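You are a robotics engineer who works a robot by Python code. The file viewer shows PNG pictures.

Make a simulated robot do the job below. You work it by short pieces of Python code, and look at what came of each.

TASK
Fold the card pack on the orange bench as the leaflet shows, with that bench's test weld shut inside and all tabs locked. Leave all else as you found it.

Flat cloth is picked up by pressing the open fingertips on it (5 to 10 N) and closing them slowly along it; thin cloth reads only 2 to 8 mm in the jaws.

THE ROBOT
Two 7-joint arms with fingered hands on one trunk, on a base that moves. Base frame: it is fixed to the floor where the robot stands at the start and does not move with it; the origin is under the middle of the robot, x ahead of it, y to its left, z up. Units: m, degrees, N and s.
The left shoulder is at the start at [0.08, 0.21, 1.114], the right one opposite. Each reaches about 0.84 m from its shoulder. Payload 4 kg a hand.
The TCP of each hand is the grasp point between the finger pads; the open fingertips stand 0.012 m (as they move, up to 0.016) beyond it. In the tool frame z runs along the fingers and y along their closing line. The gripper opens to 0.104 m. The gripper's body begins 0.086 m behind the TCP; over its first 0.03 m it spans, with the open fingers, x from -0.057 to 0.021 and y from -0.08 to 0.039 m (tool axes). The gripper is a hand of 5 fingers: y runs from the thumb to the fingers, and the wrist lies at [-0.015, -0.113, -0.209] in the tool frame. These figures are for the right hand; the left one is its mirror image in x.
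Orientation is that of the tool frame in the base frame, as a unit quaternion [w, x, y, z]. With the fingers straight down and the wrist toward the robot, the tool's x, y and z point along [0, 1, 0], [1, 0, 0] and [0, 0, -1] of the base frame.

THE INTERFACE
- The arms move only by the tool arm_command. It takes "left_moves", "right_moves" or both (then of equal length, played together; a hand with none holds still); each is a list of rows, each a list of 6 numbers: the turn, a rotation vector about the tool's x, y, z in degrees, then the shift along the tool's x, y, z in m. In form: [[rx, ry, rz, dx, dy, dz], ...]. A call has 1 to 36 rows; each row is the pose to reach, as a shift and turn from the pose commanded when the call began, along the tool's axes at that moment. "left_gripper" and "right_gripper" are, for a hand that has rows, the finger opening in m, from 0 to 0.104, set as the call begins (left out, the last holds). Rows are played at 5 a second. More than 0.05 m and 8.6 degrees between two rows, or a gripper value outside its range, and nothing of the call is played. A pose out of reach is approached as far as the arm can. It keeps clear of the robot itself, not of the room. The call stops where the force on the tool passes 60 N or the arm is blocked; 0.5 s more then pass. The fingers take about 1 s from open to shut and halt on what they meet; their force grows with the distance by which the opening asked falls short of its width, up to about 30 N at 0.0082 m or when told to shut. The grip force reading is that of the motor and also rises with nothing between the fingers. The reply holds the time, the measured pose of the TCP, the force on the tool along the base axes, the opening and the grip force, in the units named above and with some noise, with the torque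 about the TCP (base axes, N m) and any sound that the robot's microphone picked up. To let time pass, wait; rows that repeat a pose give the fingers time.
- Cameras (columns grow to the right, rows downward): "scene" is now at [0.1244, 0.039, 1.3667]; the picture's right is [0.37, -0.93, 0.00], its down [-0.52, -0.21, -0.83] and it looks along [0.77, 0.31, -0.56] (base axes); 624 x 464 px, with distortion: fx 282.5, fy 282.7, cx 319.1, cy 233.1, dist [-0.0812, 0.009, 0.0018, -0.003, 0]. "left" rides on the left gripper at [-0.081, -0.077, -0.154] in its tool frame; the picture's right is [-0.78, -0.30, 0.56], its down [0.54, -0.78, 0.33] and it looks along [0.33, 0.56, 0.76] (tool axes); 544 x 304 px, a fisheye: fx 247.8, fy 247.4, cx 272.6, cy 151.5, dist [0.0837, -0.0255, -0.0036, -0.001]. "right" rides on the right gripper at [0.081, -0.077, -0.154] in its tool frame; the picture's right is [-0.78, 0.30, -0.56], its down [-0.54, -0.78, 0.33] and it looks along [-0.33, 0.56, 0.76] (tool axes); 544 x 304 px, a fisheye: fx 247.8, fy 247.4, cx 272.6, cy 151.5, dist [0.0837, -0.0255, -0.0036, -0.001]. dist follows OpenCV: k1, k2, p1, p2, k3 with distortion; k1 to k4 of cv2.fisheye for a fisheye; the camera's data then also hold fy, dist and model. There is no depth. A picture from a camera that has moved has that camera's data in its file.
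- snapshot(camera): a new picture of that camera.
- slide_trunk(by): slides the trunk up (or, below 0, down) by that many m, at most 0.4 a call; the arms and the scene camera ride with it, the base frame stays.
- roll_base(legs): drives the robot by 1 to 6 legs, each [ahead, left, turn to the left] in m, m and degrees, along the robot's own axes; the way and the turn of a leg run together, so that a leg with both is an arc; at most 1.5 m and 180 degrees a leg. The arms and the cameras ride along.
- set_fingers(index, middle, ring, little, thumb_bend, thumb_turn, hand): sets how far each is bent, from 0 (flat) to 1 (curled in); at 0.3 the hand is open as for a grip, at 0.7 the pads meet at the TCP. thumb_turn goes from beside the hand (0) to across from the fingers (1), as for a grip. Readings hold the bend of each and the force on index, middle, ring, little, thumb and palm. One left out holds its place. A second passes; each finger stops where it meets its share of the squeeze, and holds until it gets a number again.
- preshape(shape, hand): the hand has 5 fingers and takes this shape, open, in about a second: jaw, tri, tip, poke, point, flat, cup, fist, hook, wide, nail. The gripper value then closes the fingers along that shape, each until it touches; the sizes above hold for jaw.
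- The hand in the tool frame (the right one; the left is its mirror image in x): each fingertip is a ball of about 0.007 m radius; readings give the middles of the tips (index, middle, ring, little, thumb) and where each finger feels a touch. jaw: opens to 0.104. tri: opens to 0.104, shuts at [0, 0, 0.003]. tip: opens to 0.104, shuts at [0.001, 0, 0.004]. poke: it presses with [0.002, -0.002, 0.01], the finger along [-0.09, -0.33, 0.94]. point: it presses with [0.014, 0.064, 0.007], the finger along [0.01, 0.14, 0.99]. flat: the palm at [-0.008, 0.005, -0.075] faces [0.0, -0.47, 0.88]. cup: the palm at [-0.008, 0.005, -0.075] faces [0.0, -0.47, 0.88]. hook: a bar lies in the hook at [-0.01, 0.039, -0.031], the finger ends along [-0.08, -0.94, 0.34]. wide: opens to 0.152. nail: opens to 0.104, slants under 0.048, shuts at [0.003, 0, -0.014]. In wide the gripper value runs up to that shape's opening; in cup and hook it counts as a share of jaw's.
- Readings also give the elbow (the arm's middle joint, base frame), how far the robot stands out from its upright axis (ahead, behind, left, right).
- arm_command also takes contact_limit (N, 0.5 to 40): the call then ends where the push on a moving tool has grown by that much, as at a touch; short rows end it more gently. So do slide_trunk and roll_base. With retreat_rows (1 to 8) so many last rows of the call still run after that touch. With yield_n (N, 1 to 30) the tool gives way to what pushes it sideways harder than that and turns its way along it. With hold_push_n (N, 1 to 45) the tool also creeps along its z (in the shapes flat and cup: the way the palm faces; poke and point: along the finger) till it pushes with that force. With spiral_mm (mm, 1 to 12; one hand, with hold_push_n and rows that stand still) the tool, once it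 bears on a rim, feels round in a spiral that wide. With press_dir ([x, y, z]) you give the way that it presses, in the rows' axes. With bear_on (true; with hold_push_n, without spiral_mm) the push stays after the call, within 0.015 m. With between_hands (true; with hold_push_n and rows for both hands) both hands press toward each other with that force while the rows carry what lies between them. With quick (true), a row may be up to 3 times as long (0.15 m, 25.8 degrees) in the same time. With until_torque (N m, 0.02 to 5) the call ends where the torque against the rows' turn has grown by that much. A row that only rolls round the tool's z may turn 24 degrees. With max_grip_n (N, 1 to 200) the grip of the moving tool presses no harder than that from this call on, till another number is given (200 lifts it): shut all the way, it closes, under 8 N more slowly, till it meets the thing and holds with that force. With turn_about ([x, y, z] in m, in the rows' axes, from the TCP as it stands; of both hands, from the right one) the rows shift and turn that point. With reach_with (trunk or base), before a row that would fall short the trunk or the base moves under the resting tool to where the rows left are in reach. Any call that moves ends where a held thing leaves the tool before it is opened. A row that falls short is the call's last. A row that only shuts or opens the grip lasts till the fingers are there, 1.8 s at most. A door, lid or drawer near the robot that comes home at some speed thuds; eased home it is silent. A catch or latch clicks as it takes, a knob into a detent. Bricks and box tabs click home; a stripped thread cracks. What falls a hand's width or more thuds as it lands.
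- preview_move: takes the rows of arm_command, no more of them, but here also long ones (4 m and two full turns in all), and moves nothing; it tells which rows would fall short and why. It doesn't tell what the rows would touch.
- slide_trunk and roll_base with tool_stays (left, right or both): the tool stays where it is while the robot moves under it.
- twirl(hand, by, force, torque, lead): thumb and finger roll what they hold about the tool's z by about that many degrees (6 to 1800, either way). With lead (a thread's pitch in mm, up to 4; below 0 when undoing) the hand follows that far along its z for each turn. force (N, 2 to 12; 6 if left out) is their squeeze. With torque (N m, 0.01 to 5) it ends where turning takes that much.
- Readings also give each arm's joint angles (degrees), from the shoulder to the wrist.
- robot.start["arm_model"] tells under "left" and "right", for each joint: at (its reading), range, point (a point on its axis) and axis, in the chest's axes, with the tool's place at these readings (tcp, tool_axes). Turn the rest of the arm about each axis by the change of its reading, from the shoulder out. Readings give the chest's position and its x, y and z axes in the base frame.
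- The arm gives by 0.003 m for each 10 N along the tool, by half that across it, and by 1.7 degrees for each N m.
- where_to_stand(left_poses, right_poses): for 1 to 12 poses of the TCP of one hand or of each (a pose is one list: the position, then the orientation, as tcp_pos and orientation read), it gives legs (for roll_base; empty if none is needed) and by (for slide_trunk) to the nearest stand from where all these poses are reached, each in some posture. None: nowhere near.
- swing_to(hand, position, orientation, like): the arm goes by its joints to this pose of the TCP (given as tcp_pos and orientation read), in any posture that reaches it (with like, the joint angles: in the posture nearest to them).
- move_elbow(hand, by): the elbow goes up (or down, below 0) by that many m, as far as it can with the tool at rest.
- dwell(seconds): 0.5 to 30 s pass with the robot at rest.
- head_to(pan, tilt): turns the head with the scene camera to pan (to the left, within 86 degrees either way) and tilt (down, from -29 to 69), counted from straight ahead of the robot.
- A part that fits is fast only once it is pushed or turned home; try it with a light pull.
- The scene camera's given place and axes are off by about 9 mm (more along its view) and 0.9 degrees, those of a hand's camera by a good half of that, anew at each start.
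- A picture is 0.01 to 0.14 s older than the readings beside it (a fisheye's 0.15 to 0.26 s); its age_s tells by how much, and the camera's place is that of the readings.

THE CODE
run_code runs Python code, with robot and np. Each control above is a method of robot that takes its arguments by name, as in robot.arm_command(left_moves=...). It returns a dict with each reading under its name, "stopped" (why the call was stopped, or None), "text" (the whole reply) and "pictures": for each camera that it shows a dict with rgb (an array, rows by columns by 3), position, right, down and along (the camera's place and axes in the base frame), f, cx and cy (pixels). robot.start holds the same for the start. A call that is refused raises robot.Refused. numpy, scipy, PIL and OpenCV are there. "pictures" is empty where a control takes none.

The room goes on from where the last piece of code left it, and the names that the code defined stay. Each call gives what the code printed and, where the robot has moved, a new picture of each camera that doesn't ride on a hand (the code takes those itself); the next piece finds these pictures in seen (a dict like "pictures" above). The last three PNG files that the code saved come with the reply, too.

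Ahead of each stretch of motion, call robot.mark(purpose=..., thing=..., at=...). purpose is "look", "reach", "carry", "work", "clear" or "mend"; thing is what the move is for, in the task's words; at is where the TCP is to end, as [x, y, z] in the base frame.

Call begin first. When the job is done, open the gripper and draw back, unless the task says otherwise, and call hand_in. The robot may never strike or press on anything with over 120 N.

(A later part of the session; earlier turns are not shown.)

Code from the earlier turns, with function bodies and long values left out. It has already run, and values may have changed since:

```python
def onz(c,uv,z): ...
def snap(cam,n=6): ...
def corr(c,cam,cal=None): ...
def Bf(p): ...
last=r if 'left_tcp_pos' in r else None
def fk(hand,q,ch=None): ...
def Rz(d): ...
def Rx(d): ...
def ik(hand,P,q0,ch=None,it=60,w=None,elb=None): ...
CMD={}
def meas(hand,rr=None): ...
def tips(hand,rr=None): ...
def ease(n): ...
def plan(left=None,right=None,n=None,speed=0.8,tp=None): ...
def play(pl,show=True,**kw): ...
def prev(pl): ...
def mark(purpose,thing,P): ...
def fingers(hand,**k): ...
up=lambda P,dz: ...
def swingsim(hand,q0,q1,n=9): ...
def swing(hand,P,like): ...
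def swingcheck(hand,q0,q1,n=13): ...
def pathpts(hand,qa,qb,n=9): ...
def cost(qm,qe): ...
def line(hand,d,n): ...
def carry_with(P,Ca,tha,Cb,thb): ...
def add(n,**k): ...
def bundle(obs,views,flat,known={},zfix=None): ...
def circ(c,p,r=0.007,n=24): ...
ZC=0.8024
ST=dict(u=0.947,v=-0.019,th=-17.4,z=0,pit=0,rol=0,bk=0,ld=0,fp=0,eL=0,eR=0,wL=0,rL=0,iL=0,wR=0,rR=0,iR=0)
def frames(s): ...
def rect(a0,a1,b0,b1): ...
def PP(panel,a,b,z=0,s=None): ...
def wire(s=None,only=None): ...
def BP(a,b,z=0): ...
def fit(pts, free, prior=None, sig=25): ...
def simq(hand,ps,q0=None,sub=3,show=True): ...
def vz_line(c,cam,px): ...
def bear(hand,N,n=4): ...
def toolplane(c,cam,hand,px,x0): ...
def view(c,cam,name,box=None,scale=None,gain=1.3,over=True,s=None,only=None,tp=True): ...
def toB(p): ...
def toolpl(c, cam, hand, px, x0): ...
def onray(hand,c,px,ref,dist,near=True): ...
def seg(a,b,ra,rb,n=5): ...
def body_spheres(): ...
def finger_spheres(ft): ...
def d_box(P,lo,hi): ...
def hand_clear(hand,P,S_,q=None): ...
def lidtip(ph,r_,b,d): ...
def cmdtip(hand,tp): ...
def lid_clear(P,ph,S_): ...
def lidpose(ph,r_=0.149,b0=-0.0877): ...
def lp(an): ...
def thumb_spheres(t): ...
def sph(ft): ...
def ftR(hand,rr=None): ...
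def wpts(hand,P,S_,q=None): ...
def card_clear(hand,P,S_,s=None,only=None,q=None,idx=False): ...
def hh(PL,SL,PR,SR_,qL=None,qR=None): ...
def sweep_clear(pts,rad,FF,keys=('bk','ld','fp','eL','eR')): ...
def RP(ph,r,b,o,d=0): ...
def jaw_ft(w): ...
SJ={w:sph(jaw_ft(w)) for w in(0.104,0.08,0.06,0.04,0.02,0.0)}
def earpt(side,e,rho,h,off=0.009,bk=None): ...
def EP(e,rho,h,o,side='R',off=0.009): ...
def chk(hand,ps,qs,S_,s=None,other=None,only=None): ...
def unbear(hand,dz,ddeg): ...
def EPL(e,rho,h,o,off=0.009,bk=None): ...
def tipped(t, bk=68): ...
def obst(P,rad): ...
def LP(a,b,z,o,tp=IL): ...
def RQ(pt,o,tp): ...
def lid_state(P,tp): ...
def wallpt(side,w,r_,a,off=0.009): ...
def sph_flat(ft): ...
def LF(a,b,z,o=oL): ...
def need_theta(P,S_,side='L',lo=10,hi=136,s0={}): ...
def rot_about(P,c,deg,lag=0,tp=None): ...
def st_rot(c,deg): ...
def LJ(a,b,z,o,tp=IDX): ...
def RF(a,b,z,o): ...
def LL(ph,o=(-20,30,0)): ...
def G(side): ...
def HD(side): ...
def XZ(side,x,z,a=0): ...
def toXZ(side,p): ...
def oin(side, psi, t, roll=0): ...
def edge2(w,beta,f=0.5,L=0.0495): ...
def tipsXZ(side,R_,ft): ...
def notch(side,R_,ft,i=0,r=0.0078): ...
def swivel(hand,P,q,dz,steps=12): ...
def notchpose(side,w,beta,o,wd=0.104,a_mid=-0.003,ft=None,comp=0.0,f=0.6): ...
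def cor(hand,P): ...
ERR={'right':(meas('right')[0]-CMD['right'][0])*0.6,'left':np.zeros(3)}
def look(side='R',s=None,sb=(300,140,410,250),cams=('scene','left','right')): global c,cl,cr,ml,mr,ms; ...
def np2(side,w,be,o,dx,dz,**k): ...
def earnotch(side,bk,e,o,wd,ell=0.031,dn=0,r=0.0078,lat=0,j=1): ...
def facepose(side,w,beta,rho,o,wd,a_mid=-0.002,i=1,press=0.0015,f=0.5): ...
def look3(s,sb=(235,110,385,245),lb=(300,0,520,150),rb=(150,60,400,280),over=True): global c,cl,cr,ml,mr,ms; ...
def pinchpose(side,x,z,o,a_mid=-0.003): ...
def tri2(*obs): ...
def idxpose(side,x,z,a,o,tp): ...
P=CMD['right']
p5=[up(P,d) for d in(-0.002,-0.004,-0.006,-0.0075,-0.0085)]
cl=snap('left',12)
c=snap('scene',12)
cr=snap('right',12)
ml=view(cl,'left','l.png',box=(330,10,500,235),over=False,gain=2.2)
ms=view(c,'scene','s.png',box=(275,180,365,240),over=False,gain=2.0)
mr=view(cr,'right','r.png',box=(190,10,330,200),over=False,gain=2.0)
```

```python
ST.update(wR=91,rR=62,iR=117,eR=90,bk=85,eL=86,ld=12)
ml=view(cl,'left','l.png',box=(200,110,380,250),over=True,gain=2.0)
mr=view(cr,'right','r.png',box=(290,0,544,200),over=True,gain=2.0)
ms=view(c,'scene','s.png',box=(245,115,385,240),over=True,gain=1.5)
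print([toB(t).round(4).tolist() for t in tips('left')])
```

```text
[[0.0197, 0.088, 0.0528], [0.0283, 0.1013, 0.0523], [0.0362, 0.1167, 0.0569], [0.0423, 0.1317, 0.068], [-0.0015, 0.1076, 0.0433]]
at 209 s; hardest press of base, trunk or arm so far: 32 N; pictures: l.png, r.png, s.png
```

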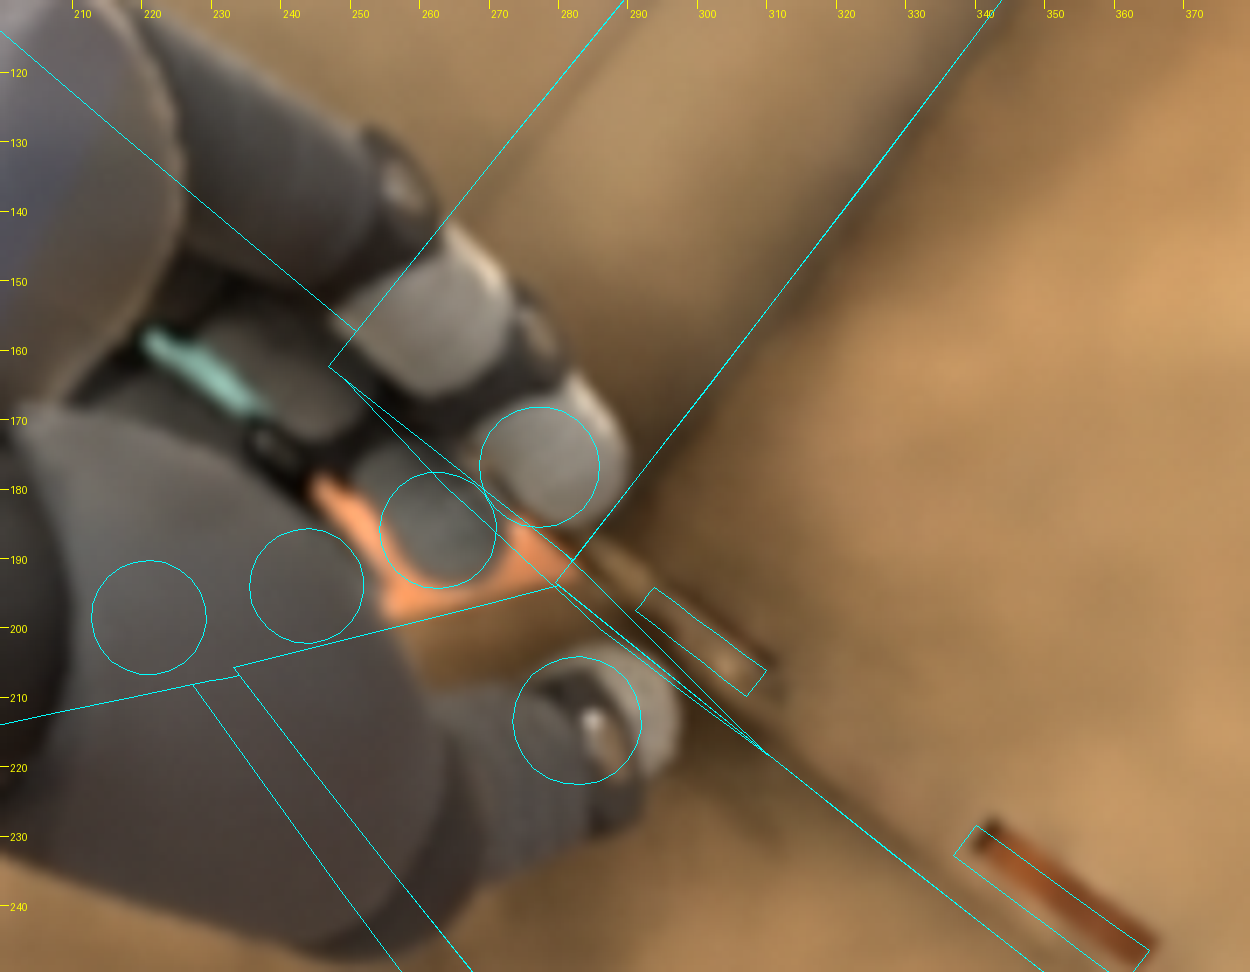

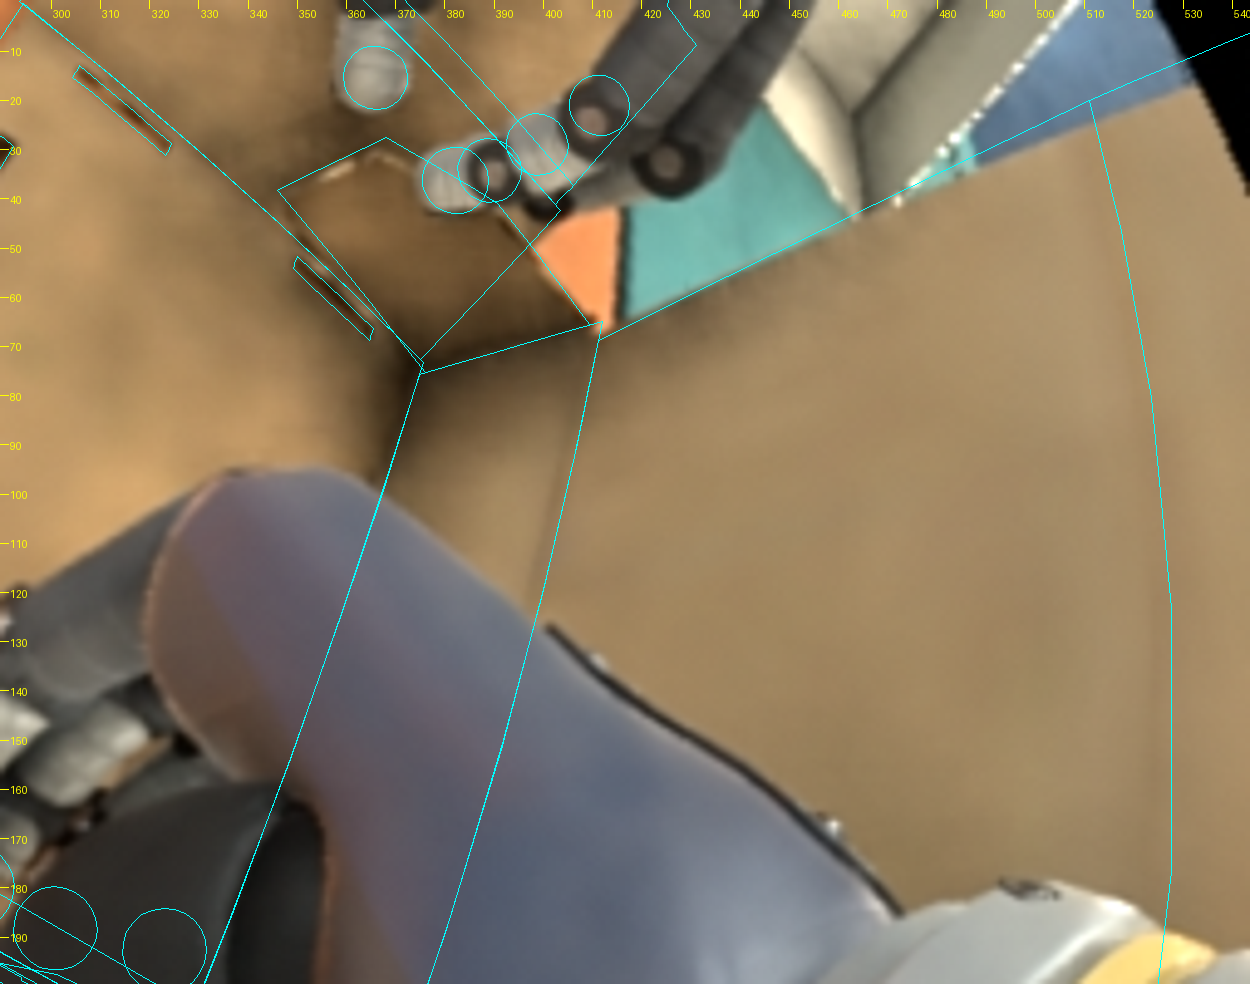

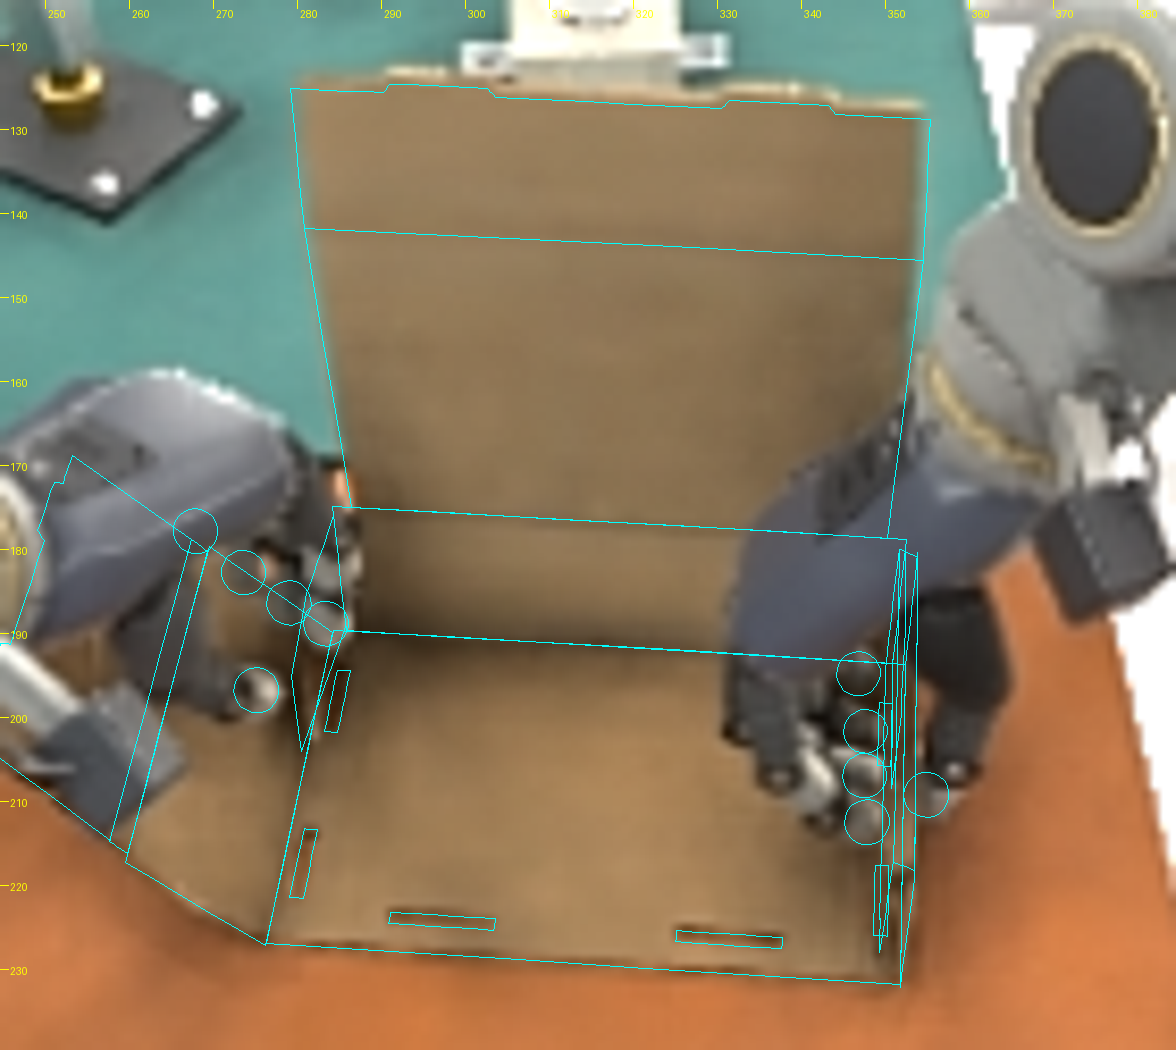

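```python
P=CMD['right']
rr=play({'right':[P,up(P,-0.0005),up(P,-0.001),up(P,-0.001)]},max_grip_n=8)
print([toXZ('R',t).round(4).tolist() for t in tips('right')],last['right_grip_width'],last['right_grasp_force'],last['right_bend'],Bf(last['right_torque']).round(2))
cl=snap('left',12); c=snap('scene',12); cr=snap('right',12)
ml=view(cl,'left','l.png',box=(405,10,495,105),over=False,gain=2.6)
mr=view(cr,'right','r.png',box=(190,80,330,220),over=False,gain=2.0)
```

```text
t 210.4 stopped: None
  > right_touch: [[0.0061, 0.0122, 0.0039], -, [-0.0281, 0.013, 0.0015], -, [-0.0002, 0.0007, 0.0007]]
  > right joints allow a turn about the tool's z of: [170.0, -40.0]
  > heard: click, click
  > hardest press of base, trunk or arm so far: 32 N
  > stops so far: 1
left [0.9871 0.0947 0.8534] err [-1.6  0.6  1.4] 0.3deg F [-0.2  0.2 -0.2] ff [0.0, 0.3, 0.0, 0.0, 0.0, 0.0] q [39, 72, -102, 76, 66, -18, 10] elb [0.65 0.42 1.09]
right [ 0.9357 -0.1033  0.8286] err [-1.2 -0.9  5.3] 0.3deg F [-0.1  2.5  6.3] ff [6.4, 0.1, 0.5, 0.1, 4.3, 0.0] q [22, 73, -86, 54, 88, -71, -51] elb [ 0.7  -0.32  1.09]
[[-0.0139, 0.0183, -0.0197], [-0.0157, 0.0172, -0.0027], [-0.0139, 0.021, 0.0137], [-0.0184, 0.0331, 0.0274], [0.0068, 0.026, -0.0149]] 0.017 8.3 [0.64, 0.6, 0.62, 0.63, 0.72, 1.0] [ 0.11  0.   -0.01]
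at 210 s; hardest press of base, trunk or arm so far: 32 N; pictures: scene, l.png, r.png
```

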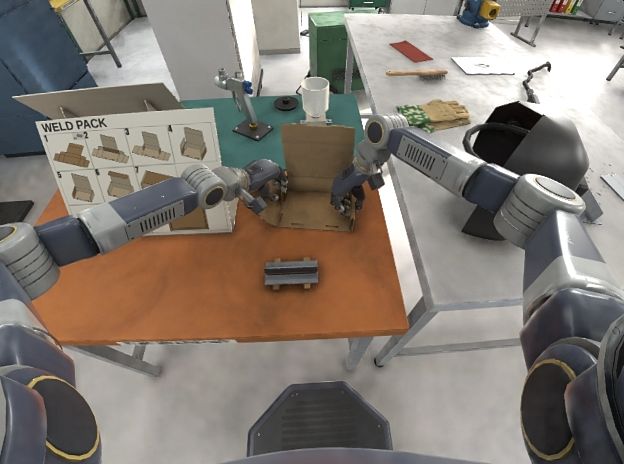

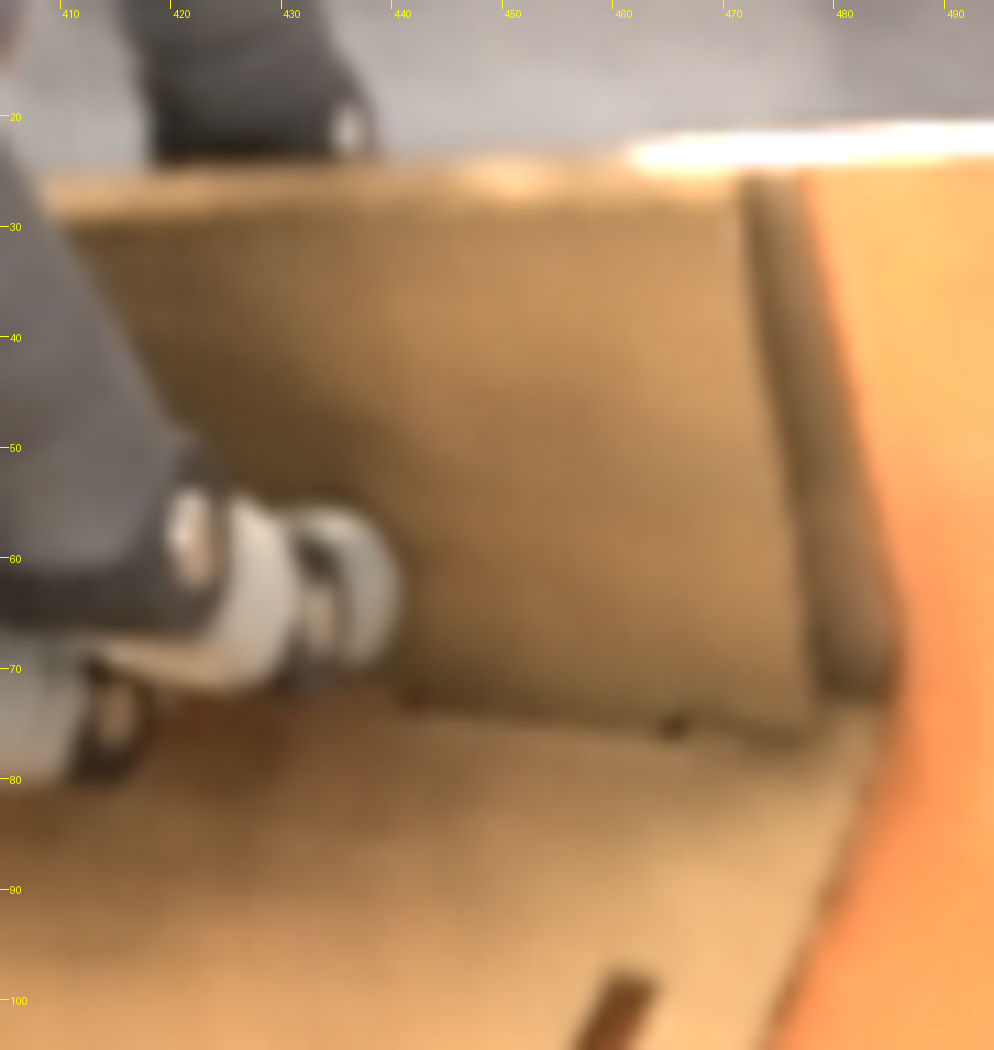

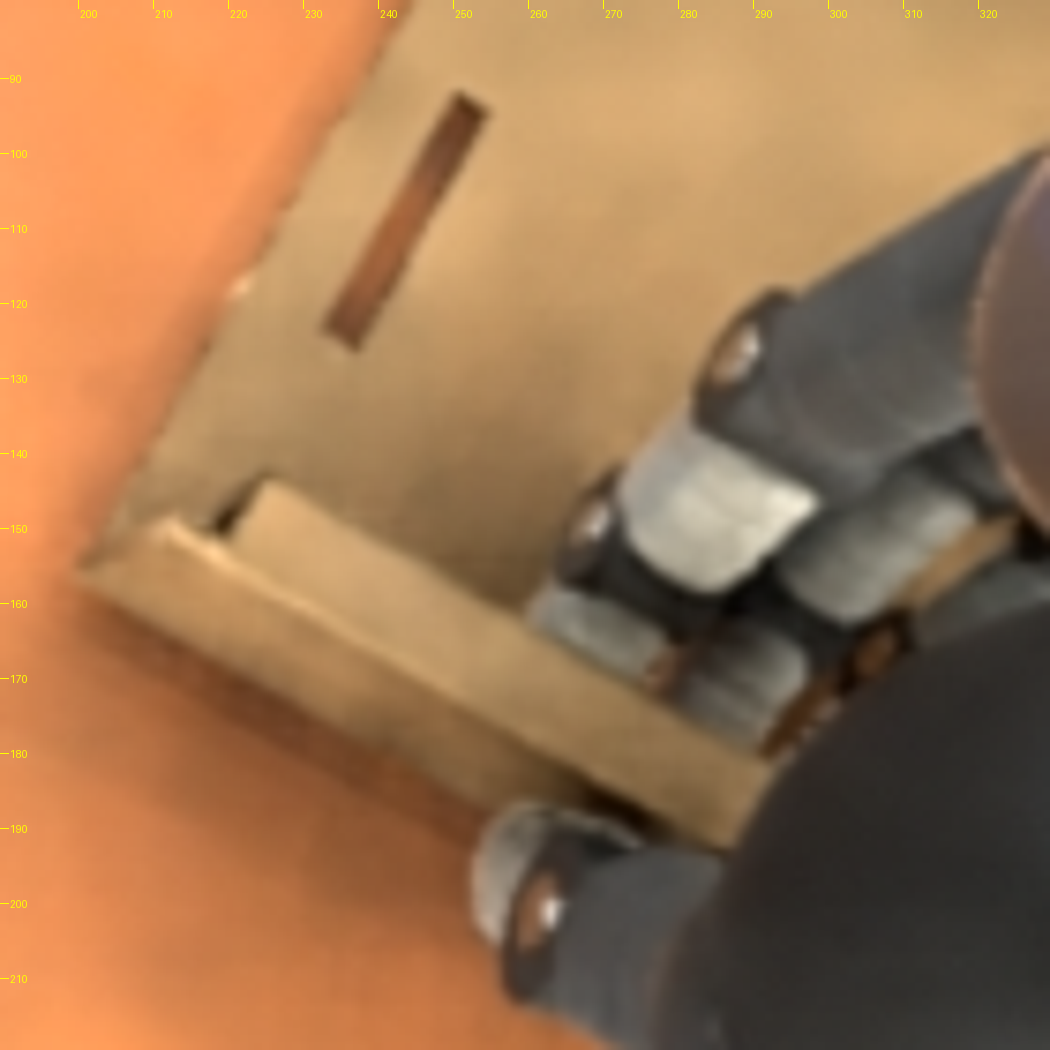

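```python
c=snap('scene'); ST.update(wR=90,rR=88,iR=92,bk=86,eL=88,ld=10,wL=46,rL=4)
ms=view(c,'scene','s.png',box=(225,150,365,240),over=True,gain=1.6)
PRm=meas('right'); qR_=np.array(last['right_joint angles']); qL=np.array(last['left_joint angles'])
for am in(-0.003,-0.012):
  for o in[(47,-10,9),(44,-8,6),(42,0,6),(50,-5,0),(40,5,8)]:
    P=notchpose('L',46,4,o,a_mid=am); q,e=ik('left',P,qL); N,ax,ha,T=notch('L',P[1],jaw_ft(0.104))
    pts,rad=wpts('left',P,SJ[0.104],q); lf=np.maximum(0.215-pts[:,1],np.maximum((0.903+(pts[:,2]-0.80)*0.615-pts[:,0])*0.852,pts[:,2]-1.065))-rad
    print(am,o,'ax %.0f half %.0f'%(ax,ha),'leaf',lf.min().round(4),pts[lf.argmin()].round(3),q.round(),round(e,3),fk('left',q)[2][3].round(2))
```

```text
-0.003 (47, -10, 9) ax -15 half 47 leaf -0.013 [1.009 0.219 0.965] [ 37.  87. -99.  56. 117. -65. -41.] 0.0 [0.67 0.42 1.17]
-0.003 (44, -8, 6) ax -10 half 50 leaf -0.0126 [1.005 0.214 0.968] [  41.   88. -101.   64.  115.  -57.  -35.] 0.0 [0.66 0.44 1.18]
-0.003 (42, 0, 6) ax -10 half 53 leaf -0.0083 [1.001 0.215 0.947] [  47.   84. -100.   70.  114.  -50.  -36.] 0.0 [0.63 0.46 1.16]
-0.003 (50, -5, 0) ax -2 half 43 leaf -0.0057 [1.    0.209 0.973] [  43.   87. -101.   68.  113.  -53.  -42.] 0.0 [0.65 0.45 1.17]
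-0.003 (40, 5, 8) ax -12 half 55 leaf -0.0144 [0.997 0.221 0.943] [ 50.  80. -99.  72. 115. -46. -37.] 0.0 [0.61 0.47 1.14]
-0.012 (47, -10, 9) ax -15 half 47 leaf -0.0127 [1.004 0.214 0.966] [  39.   87. -100.   59.  117.  -64.  -40.] 0.0 [0.66 0.43 1.17]
-0.012 (44, -8, 6) ax -10 half 50 leaf -0.0054 [0.996 0.215 0.958] [  42.   88. -101.   67.  114.  -57.  -34.] 0.0 [0.65 0.44 1.18]
-0.012 (42, 0, 6) ax -10 half 53 leaf -0.0079 [0.992 0.216 0.947] [  49.   84. -100.   72.  114.  -49.  -35.] 0.0 [0.62 0.46 1.16]
-0.012 (50, -5, 0) ax -2 half 43 leaf 0.0009 [0.991 0.21  0.962] [  45.   88. -101.   70.  112.  -52.  -41.] 0.0 [0.64 0.45 1.18]
-0.012 (40, 5, 8) ax -12 half 55 leaf -0.0078 [0.994 0.214 0.936] [ 52.  81. -99.  74. 115. -45. -37.] 0.0 [0.61 0.47 1.14]
at 210 s; hardest press of base, trunk or arm so far: 32 N; pictures: s.png
```

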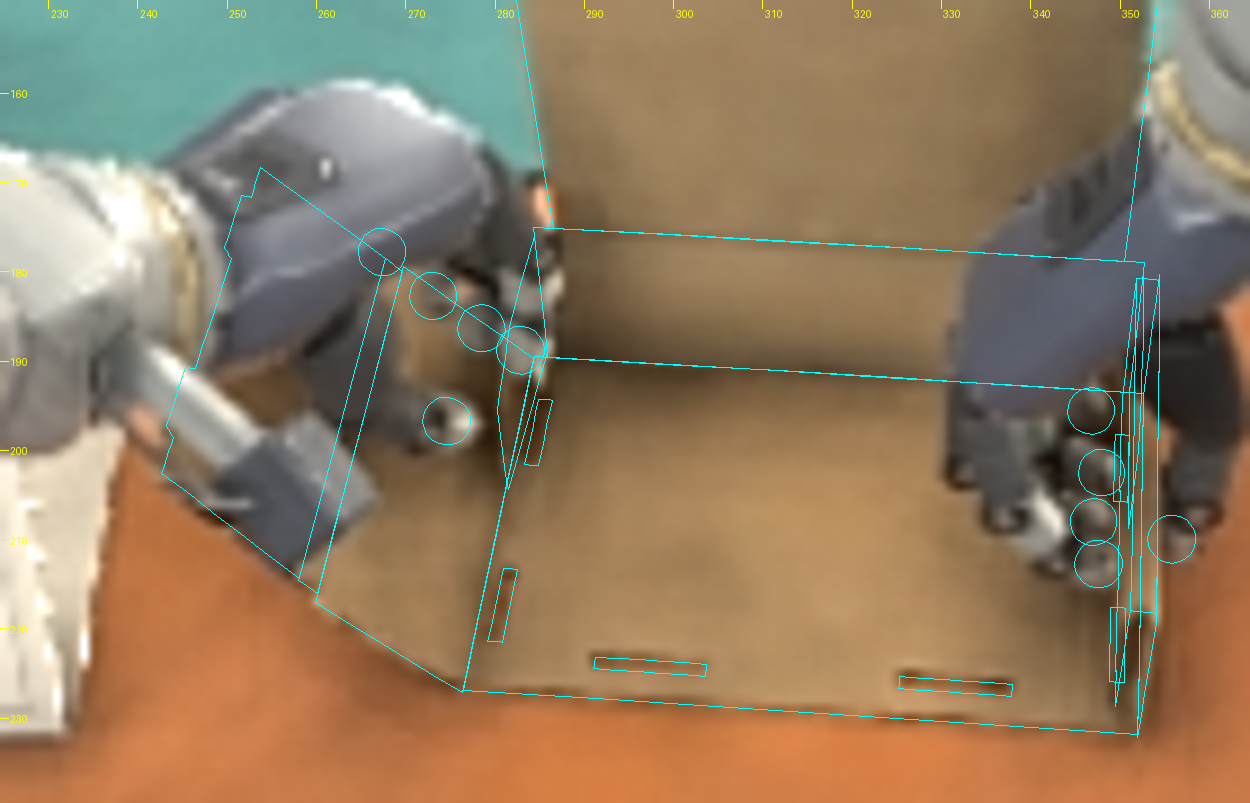

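```python
ST0=dict(ST); ST0['v']-=0.0015; ST1={**ST,'u':0.935,'v':-0.031,'th':-2.0}
def carry(P,s0,s1):
    Rd=Rz(s1['th']-s0['th']); c0=np.array([s0['u'],s0['v'],0]); c1=np.array([s1['u'],s1['v'],0]); return (c1+Rd@(P[0]-c0),Rd@P[1])
def lerpS(s0,s1,f): return {k:s0[k]+(s1[k]-s0[k])*f for k in s0}
ST.update(ST1)
OCL=(47,-10,9)
Pc=notchpose('L',46,4,OCL,a_mid=-0.004); dirw=XZ('L',np.cos(np.radians(72)),np.sin(np.radians(72)))-XZ('L',0,0); PpreL=(Pc[0]+0.018*dirw,Pc[1])
ST.update(ST0)
PL0=CMD['left']; Pa=(PL0[0]+np.array([-0.012,0.004,0.042]),oin('L',36,12,1))
Pb=(np.array([0.925,0.150,0.932]),oin('L',43,0,5))
pl_=plan(left=[Pa,Pb,PpreL],n=10)['left']; n=len(pl_)
fr=np.r_[0,0,ease(n-2)]; PR0=(CMD['right'][0]+np.array([0,0,0.0045]),CMD['right'][1])
pr_=[carry(PR0,ST0,lerpS(ST0,ST1,f)) for f in fr]
qsl=simq('left',pl_,show=False); qsr=simq('right',pr_,show=False)
for i in range(n):
    wdt=min(0.104,0.015+0.104*(0.2*(i+1)+0.1)); S_=sph(jaw_ft(wdt)); s=lerpS(ST0,ST1,fr[i])
    cc_=card_clear('left',pl_[i],S_,s,['bk','ld','fp','eL','wL','iL'],qsl[i]); hr=hand_clear('right',pr_[i],SJ[0.015],qsr[i])
    print(pl_[i][0].round(3),cc_,'leaf',hand_clear('left',pl_[i],S_,qsl[i])['leaf'],qsl[i].round().astype(int).tolist(),'R',hr['helm'],hr['slab'],hr['weld'])
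prev({'left':pl_,'right':pr_})
```

```text
[0.987 0.094 0.864] {'bk': 0.0253, 'ld': 0.0055, 'fp': 0.041, 'eL': 0.0071, 'wL': 0.0117, 'iL': 0.0141} leaf 0.0318 [37, 76, -104, 75, 75, -18, 5] R 0.0868 0.0976 0.1406
[0.982 0.096 0.882] {'bk': 0.0352, 'ld': 0.0035, 'fp': 0.0314, 'eL': 0.0275, 'wL': 0.0221, 'iL': 0.0173} leaf 0.0322 [37, 80, -104, 75, 87, -23, -3] R 0.0868 0.0976 0.1406
[0.975 0.099 0.897] {'bk': 0.046, 'ld': 0.0025, 'fp': 0.0204, 'eL': 0.0428, 'wL': 0.0358, 'iL': 0.0176} leaf 0.0343 [37, 82, -102, 75, 94, -29, -9] R 0.0862 0.0954 0.1401
[0.963 0.109 0.911] {'bk': 0.0578, 'ld': 0.0067, 'fp': 0.0147, 'eL': 0.0541, 'wL': 0.0556, 'iL': 0.0125} leaf 0.0416 [38, 84, -100, 76, 99, -35, -13] R 0.0853 0.0914 0.1392
[0.948 0.125 0.923] {'bk': 0.0723, 'ld': 0.0221, 'fp': 0.0231, 'eL': 0.0621, 'wL': 0.0785, 'iL': 0.0216} leaf 0.0419 [40, 86, -98, 77, 103, -41, -17] R 0.0839 0.0874 0.1386
[0.932 0.142 0.931] {'bk': 0.0867, 'ld': 0.0406, 'fp': 0.0407, 'eL': 0.0674, 'wL': 0.0807, 'iL': 0.0412} leaf 0.036 [42, 88, -97, 78, 106, -46, -20] R 0.0814 0.0834 0.138
[0.919 0.157 0.932] {'bk': 0.0967, 'ld': 0.0573, 'fp': 0.0575, 'eL': 0.0713, 'wL': 0.0774, 'iL': 0.0384} leaf 0.0353 [44, 89, -97, 78, 108, -51, -21] R 0.079 0.0794 0.137
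[0.907 0.172 0.929] {'bk': 0.1067, 'ld': 0.0745, 'fp': 0.0754, 'eL': 0.0769, 'wL': 0.0741, 'iL': 0.0265} leaf 0.0315 [44, 90, -98, 78, 109, -55, -22] R 0.0768 0.0755 0.1361
[0.898 0.185 0.924] {'bk': 0.1155, 'ld': 0.0889, 'fp': 0.0912, 'eL': 0.0833, 'wL': 0.0709, 'iL': 0.0167} leaf 0.0254 [45, 90, -98, 77, 110, -57, -22] R 0.0752 0.0723 0.1356
[0.893 0.192 0.92 ] {'bk': 0.1209, 'ld': 0.0973, 'fp': 0.1007, 'eL': 0.0876, 'wL': 0.0697, 'iL': 0.0137} leaf 0.0231 [45, 90, -99, 77, 110, -59, -22] R 0.0743 0.0706 0.1353
every row is in reach
left fingertips at the last pose, as now bent (base frame): [[0.781, 0.473, 0.915], [0.79, 0.487, 0.913], [0.799, 0.502, 0.914], [0.811, 0.515, 0.923], [0.759, 0.493, 0.92]]
right fingertips at the last pose, as now bent (base frame): [[0.896, 0.203, 0.821], [0.911, 0.211, 0.82], [0.928, 0.214, 0.824], [0.94, 0.223, 0.835], [0.907, 0.185, 0.829]]
at 210 s; hardest press of base, trunk or arm so far: 32 N; pictures: scene
```

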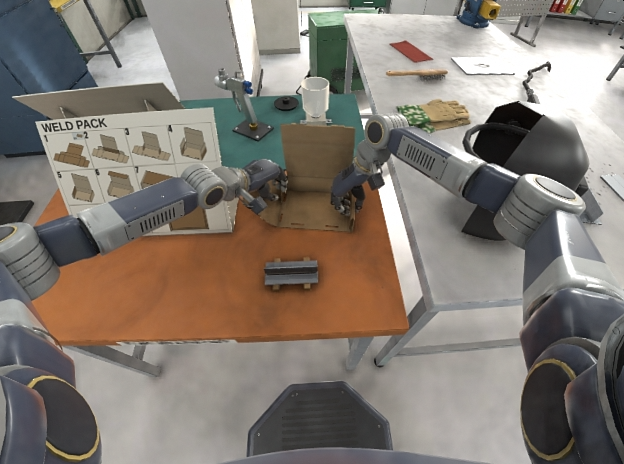

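```python
Pa=(PL0[0]+np.array([-0.016,0.011,0.042]),oin('L',36,12,1))
pl_=plan(left=[Pa,Pb,PpreL],n=10)['left']; assert len(pl_)==len(pr_)
mark('reach','left inner wall of the card pack',pl_[-1])
rr=play({'left':pl_,'right':pr_},left_gripper=0.104)
ST.update(ST1)
c=snap('scene'); cl=snap('left'); cr=snap('right')
ms=view(c,'scene','s.png',box=(235,150,395,260),over=True,gain=1.5)
ml=view(cl,'left','l.png',box=(170,0,420,200),over=True,gain=1.6)
mr=view(cr,'right','r.png',box=(180,0,450,220),over=True,gain=1.6); print(last['left_fingertips'])
```

```text
t 212.9 stopped: None
  > right_touch: [[0.005, 0.0119, 0.0054], -, -, -, [0.0001, 0.0005, -0.0003]]
  > left joints allow a turn about the tool's z of: [80.0, -30.0]
  > right joints allow a turn about the tool's z of: [200.0, -50.0]
  > hardest press of base, trunk or arm so far: 32 N
  > stops so far: 1
left [0.8915 0.1923 0.9214] err [-1.4 -0.2  1.7] 0.4deg F [ 0.8 -1.  -0.2] ff [0.0, 0.0, 0.0, 0.0, 0.0, 0.1] q [46, 89, -97, 78, 109, -60, -21] elb [0.63 0.46 1.18]
right [ 0.9169 -0.1307  0.8293] err [-0.6 -2.1  1.5] 0.9deg F [0.7 0.4 1.5] ff [1.3, 0.0, 0.0, 0.1, 1.4, 0.0] q [28, 73, -88, 59, 89, -73, -57] elb [ 0.68 -0.35  1.09]
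[[-0.006, 0.0536, 0.0035], [0.0108, 0.0593, 0.0044], [0.0291, 0.0601, -0.0003], [0.0425, 0.0564, -0.0189], [-0.0003, -0.0597, 0.0014]]
at 214 s; hardest press of base, trunk or arm so far: 32 N; pictures: scene, s.png, l.png, r.png
```

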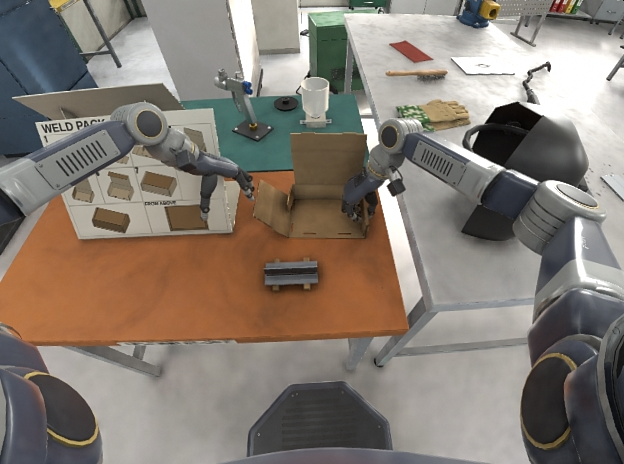

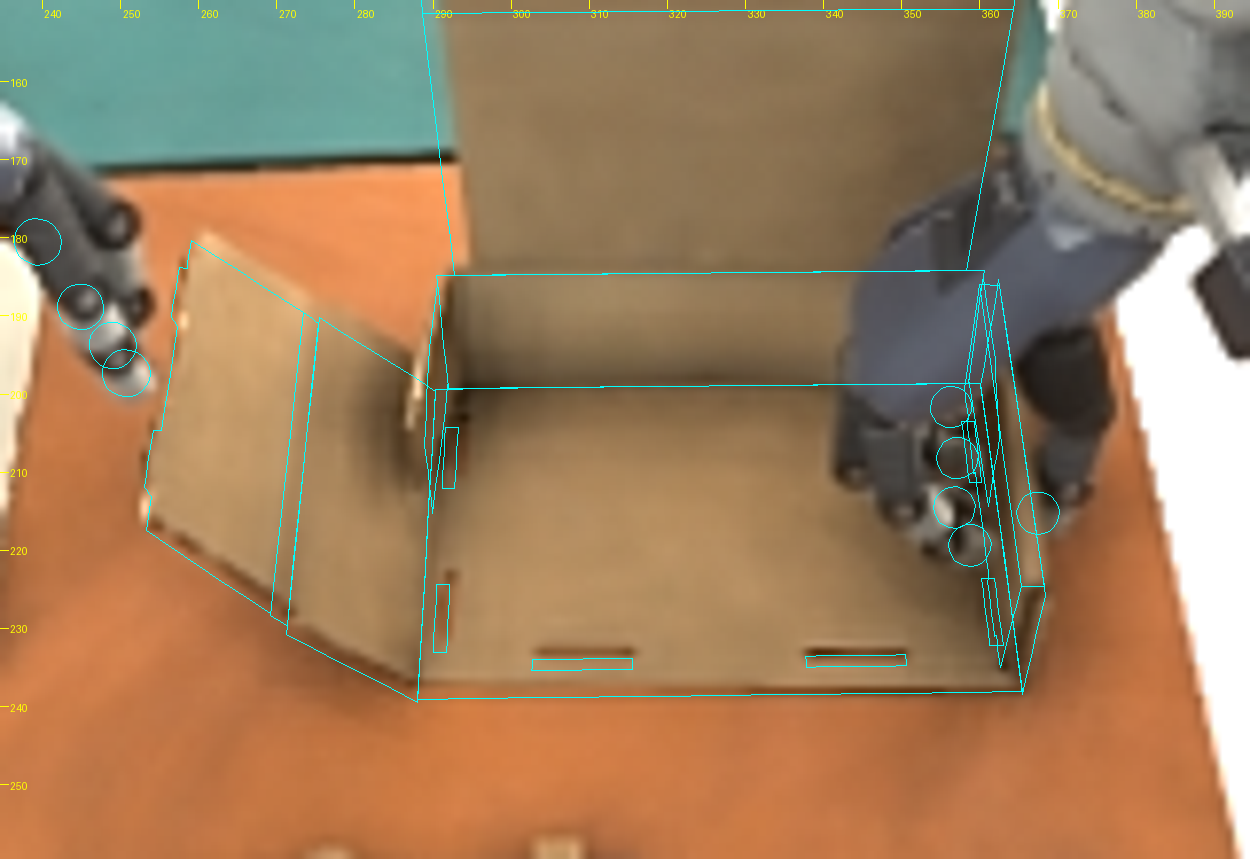

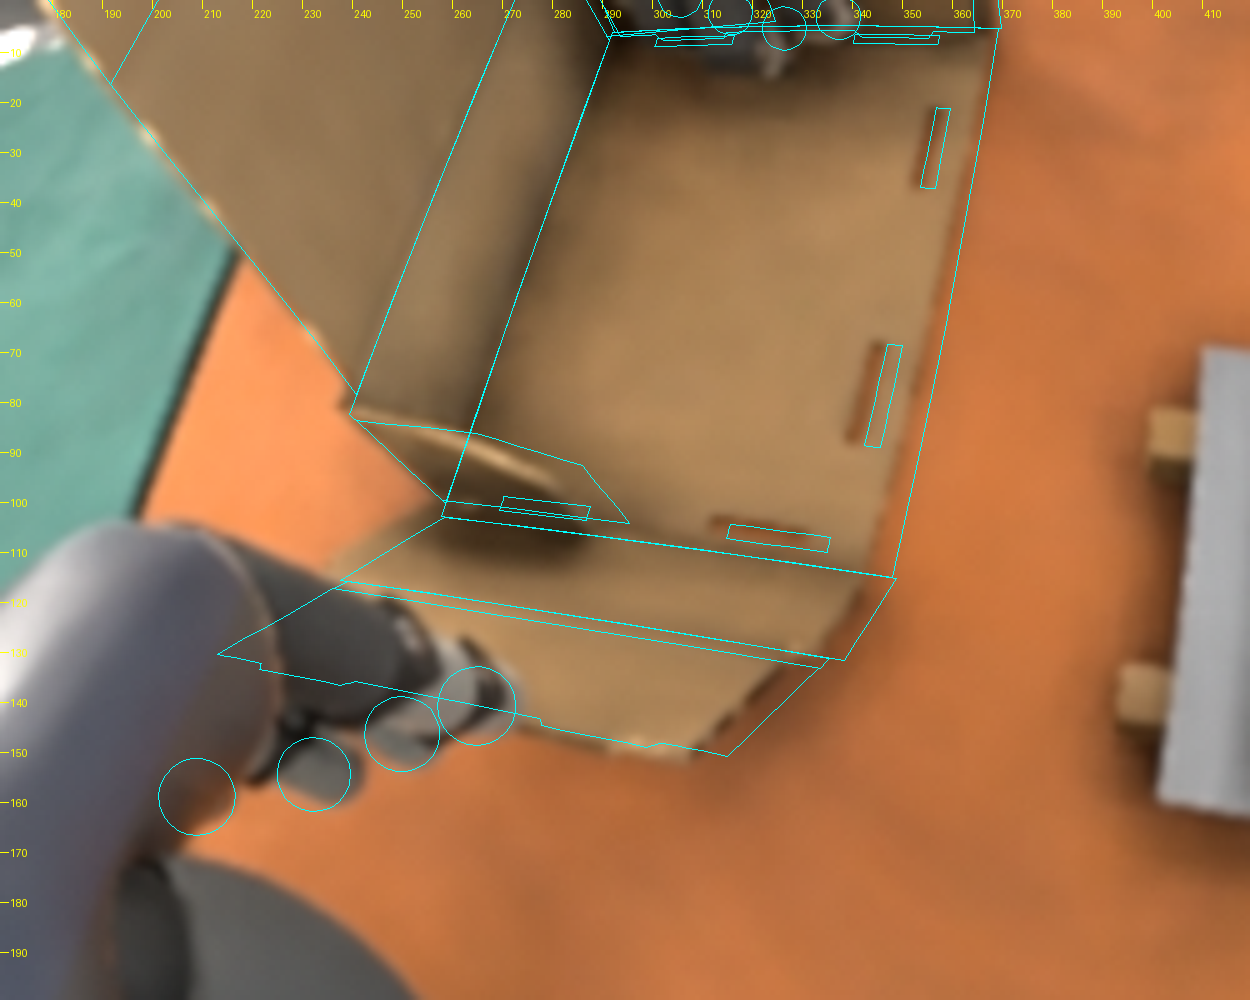

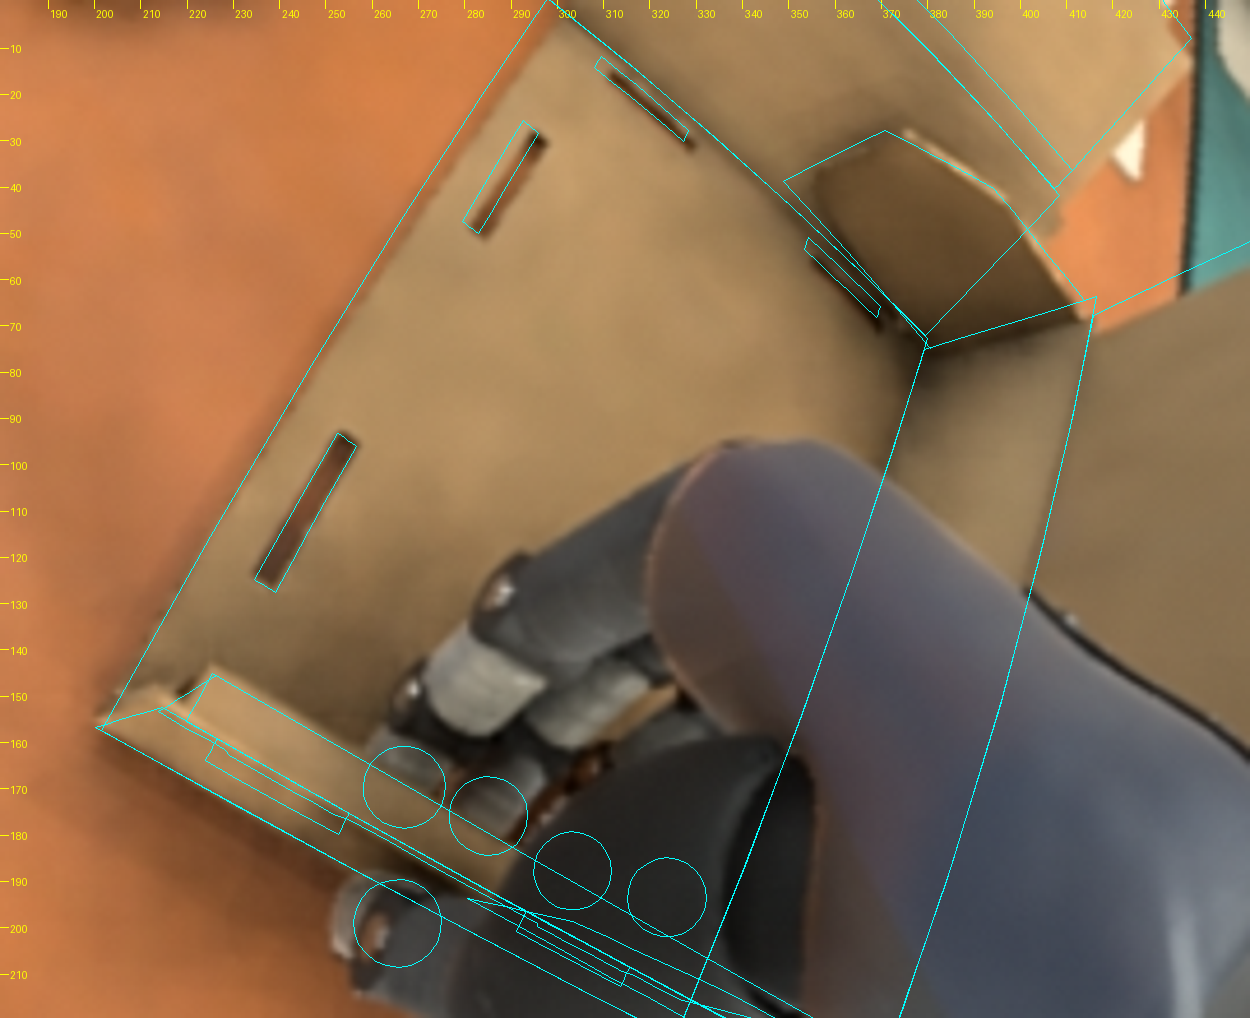

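```python
fit([(cl,'left',ml(928,147),'base',-0.0545,-0.045),(cl,'left',ml(866,392),'base',-0.0545,0.045),(cl,'left',ml(758,529),'base',-0.035,0.092),(cl,'left',ml(688,754),'iL',-0.0645,0.0495),(cl,'left',ml(820,650),'wL',-0.0685,0.0535),
     (cr,'right',mr(305,510),'base',-0.0545,-0.045),(cr,'right',mr(510,186),'base',-0.0545,0.045),
     (c,'scene',ms(585,652),'base',-0.0545,0.045),(c,'scene',ms(855,652),'base',-0.0545,-0.045),(c,'scene',ms(150,518),'iL',-0.0645,0.0495),(c,'scene',ms(203,233),'iL',0.064,0.0495)],['u','v','th','wL','rL'])
ST['eL']=80; ST['bk']=85
view(cl,'left','l.png',box=(200,60,380,180),over=True,gain=1.6)
ERR['left']=np.array([-0.001,-0.0005,0.001]); w0=ST['wL']
psL=[notchpose('L',w0+2.5,5,OCL,comp=-0.011),notchpose('L',w0+1.5,5,OCL,comp=-0.004),notchpose('L',w0+2,6,OCL,comp=0.0005),notchpose('L',w0,20,OCL,comp=0.0015),notchpose('L',w0+5,26,OCL,comp=0.002),notchpose('L',w0+12,29,OCL,comp=0.002),notchpose('L',w0+19,30,OCL,comp=0.002)]
psL=[cor('left',P) for P in psL]
for P,q in zip(psL,simq('left',psL,show=False)):
    N=notch('L',P[1],jaw_ft(0.104))[0]+toXZ('L',P[0])[:2]
    print(N.round(4),round(np.linalg.norm(N),4),round(np.degrees(np.arctan2(N[1],N[0])),1),hand_clear('left',P,SJ[0.104],q)['leaf'],q.round())
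print(toXZ('L',meas('left')[0])[:2]+notch('L',meas('left')[1],jaw_ft(0.104))[0],edge2(ST['wL'],ST['rL'],1)[0])
```

```text
{'u': 0.937, 'v': -0.0337, 'th': -4.4, 'wL': 47.7, 'rL': -0.8} res [ 1.4 -0.1  0.9  0.   0.   0.4  2.1  0.6 -1.8 -0.2  0.5  0.7  1.2  0.4 -0.2  0.3  0.3  1.1 -0.6 -0.1  0.8 -2.1]
[0.0749 0.0944] 0.1205 51.6 0.0191 [ 42.  88. -97.  72. 110. -61. -26.]
[0.0721 0.0877] 0.1135 50.5 0.0165 [ 42.  87. -97.  72. 109. -61. -26.]
[0.0678 0.0853] 0.109 51.5 0.0208 [ 42.  87. -98.  72. 109. -60. -25.]
[0.059  0.0887] 0.1066 56.4 0.0282 [ 41.  87. -98.  73. 109. -60. -24.]
[0.0455 0.0946] 0.1049 64.3 0.0345 [ 39.  88. -97.  73. 108. -59. -21.]
[0.0307 0.0995] 0.1042 72.8 0.0443 [ 38.  89. -97.  74. 108. -59. -19.]
[0.0173 0.1024] 0.1039 80.4 0.0572 [ 36.  89. -98.  74. 108. -59. -17.]
[0.0815 0.1002] [0.0746 0.0808]
at 214 s; hardest press of base, trunk or arm so far: 32 N; pictures: l.png
```

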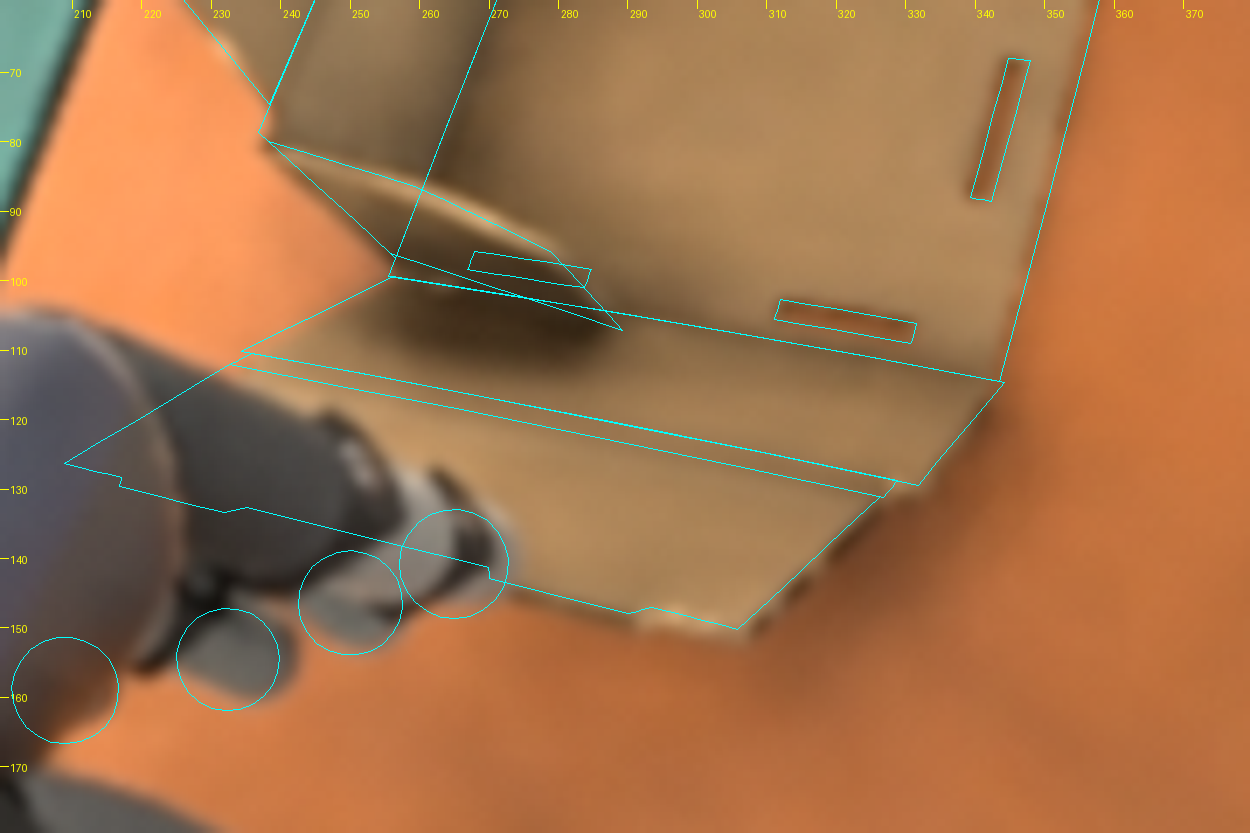

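```python
def notchat(side,xz,o,a_mid=-0.003,wd=0.104):
    R_=oin(side,*o); N,ax,ha,T=notch(side,R_,jaw_ft(wd)); return (XZ(side,xz[0]-N[0],xz[1]-N[1],a_mid-T[1,2]),R_)
pol=lambda r,an:r*np.array([np.cos(np.radians(an)),np.sin(np.radians(an))])
E=pol(0.110,46.8)
tg=[E+pol(0.011,72),E+pol(0.004,66),pol(0.1090,47.5),pol(0.1068,51.5),pol(0.1050,58),pol(0.1042,66),pol(0.1038,75),pol(0.1035,82)]
psL=[cor('left',notchat('L',x,OCL)) for x in tg]
print([hand_clear('left',P,SJ[0.104],q)['leaf'] for P,q in zip(psL,simq('left',psL,show=False))])
PR1=up(CMD['right'],-0.003); psR=[up(CMD['right'],-0.0015)]+[PR1]*7
mark('work','left inner wall of the card pack',psL[-1])
rr=play({'left':psL,'right':psR},max_grip_n=12)
print(last['left_fingertips'],[toXZ('L',t).round(4).tolist() for t in tips('left')])
look3({'wL':68,'rL':14,'iL':13},sb=(245,150,395,260),lb=(170,0,420,220),rb=(230,0,480,140))
```

```text
[0.0163, 0.0128, 0.0144, 0.021, 0.0304, 0.0345, 0.0476, 0.0569]
t 215.6 stopped: None
  > left_touch: [[-0.0056, 0.0605, 0.0073], [0.0051, 0.0688, 0.0043], -, -, -]
  > right_touch: [[0.0062, 0.0132, 0.005], [-0.0107, 0.0128, 0.005], -, -, [0.0006, 0.0014, -0.0005]]
  > left joints allow a turn about the tool's z of: [80.0, -160.0]
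  > right joints allow a turn about the tool's z of: [170.0, -50.0]
  > hardest press of base, trunk or arm so far: 32 N
  > stops so far: 1
left [0.8993 0.1261 0.927 ] err [-1.9 -0.2  3.9] 0.6deg F [-1.7  0.3  5.1] ff [3.3, 2.3, 0.1, 0.0, 0.0, 0.0] q [37, 90, -98, 76, 108, -58, -16] elb [0.67 0.42 1.19]
right [ 0.9164 -0.1327  0.8258] err [-1.2 -4.2  1. ] 0.7deg F [ 0.4 -1.8  3. ] ff [6.4, 0.4, 0.0, 0.1, 8.2, 0.0] q [28, 72, -88, 59, 89, -73, -57] elb [ 0.68 -0.35  1.09]
[[-0.0079, 0.0606, 0.0021], [0.0095, 0.0628, 0.0043], [0.0291, 0.0601, -0.0003], [0.0425, 0.0564, -0.0189], [0.0004, -0.0588, 0.002]] [[0.0079, 0.114, -0.0164], [0.018, 0.1088, -0.0029], [0.0331, 0.1107, 0.0106], [0.0445, 0.1273, 0.022], [0.1018, 0.1321, -0.0883]]
at 216 s; hardest press of base, trunk or arm so far: 32 N; pictures: scene, s.png, l.png, r.png
```

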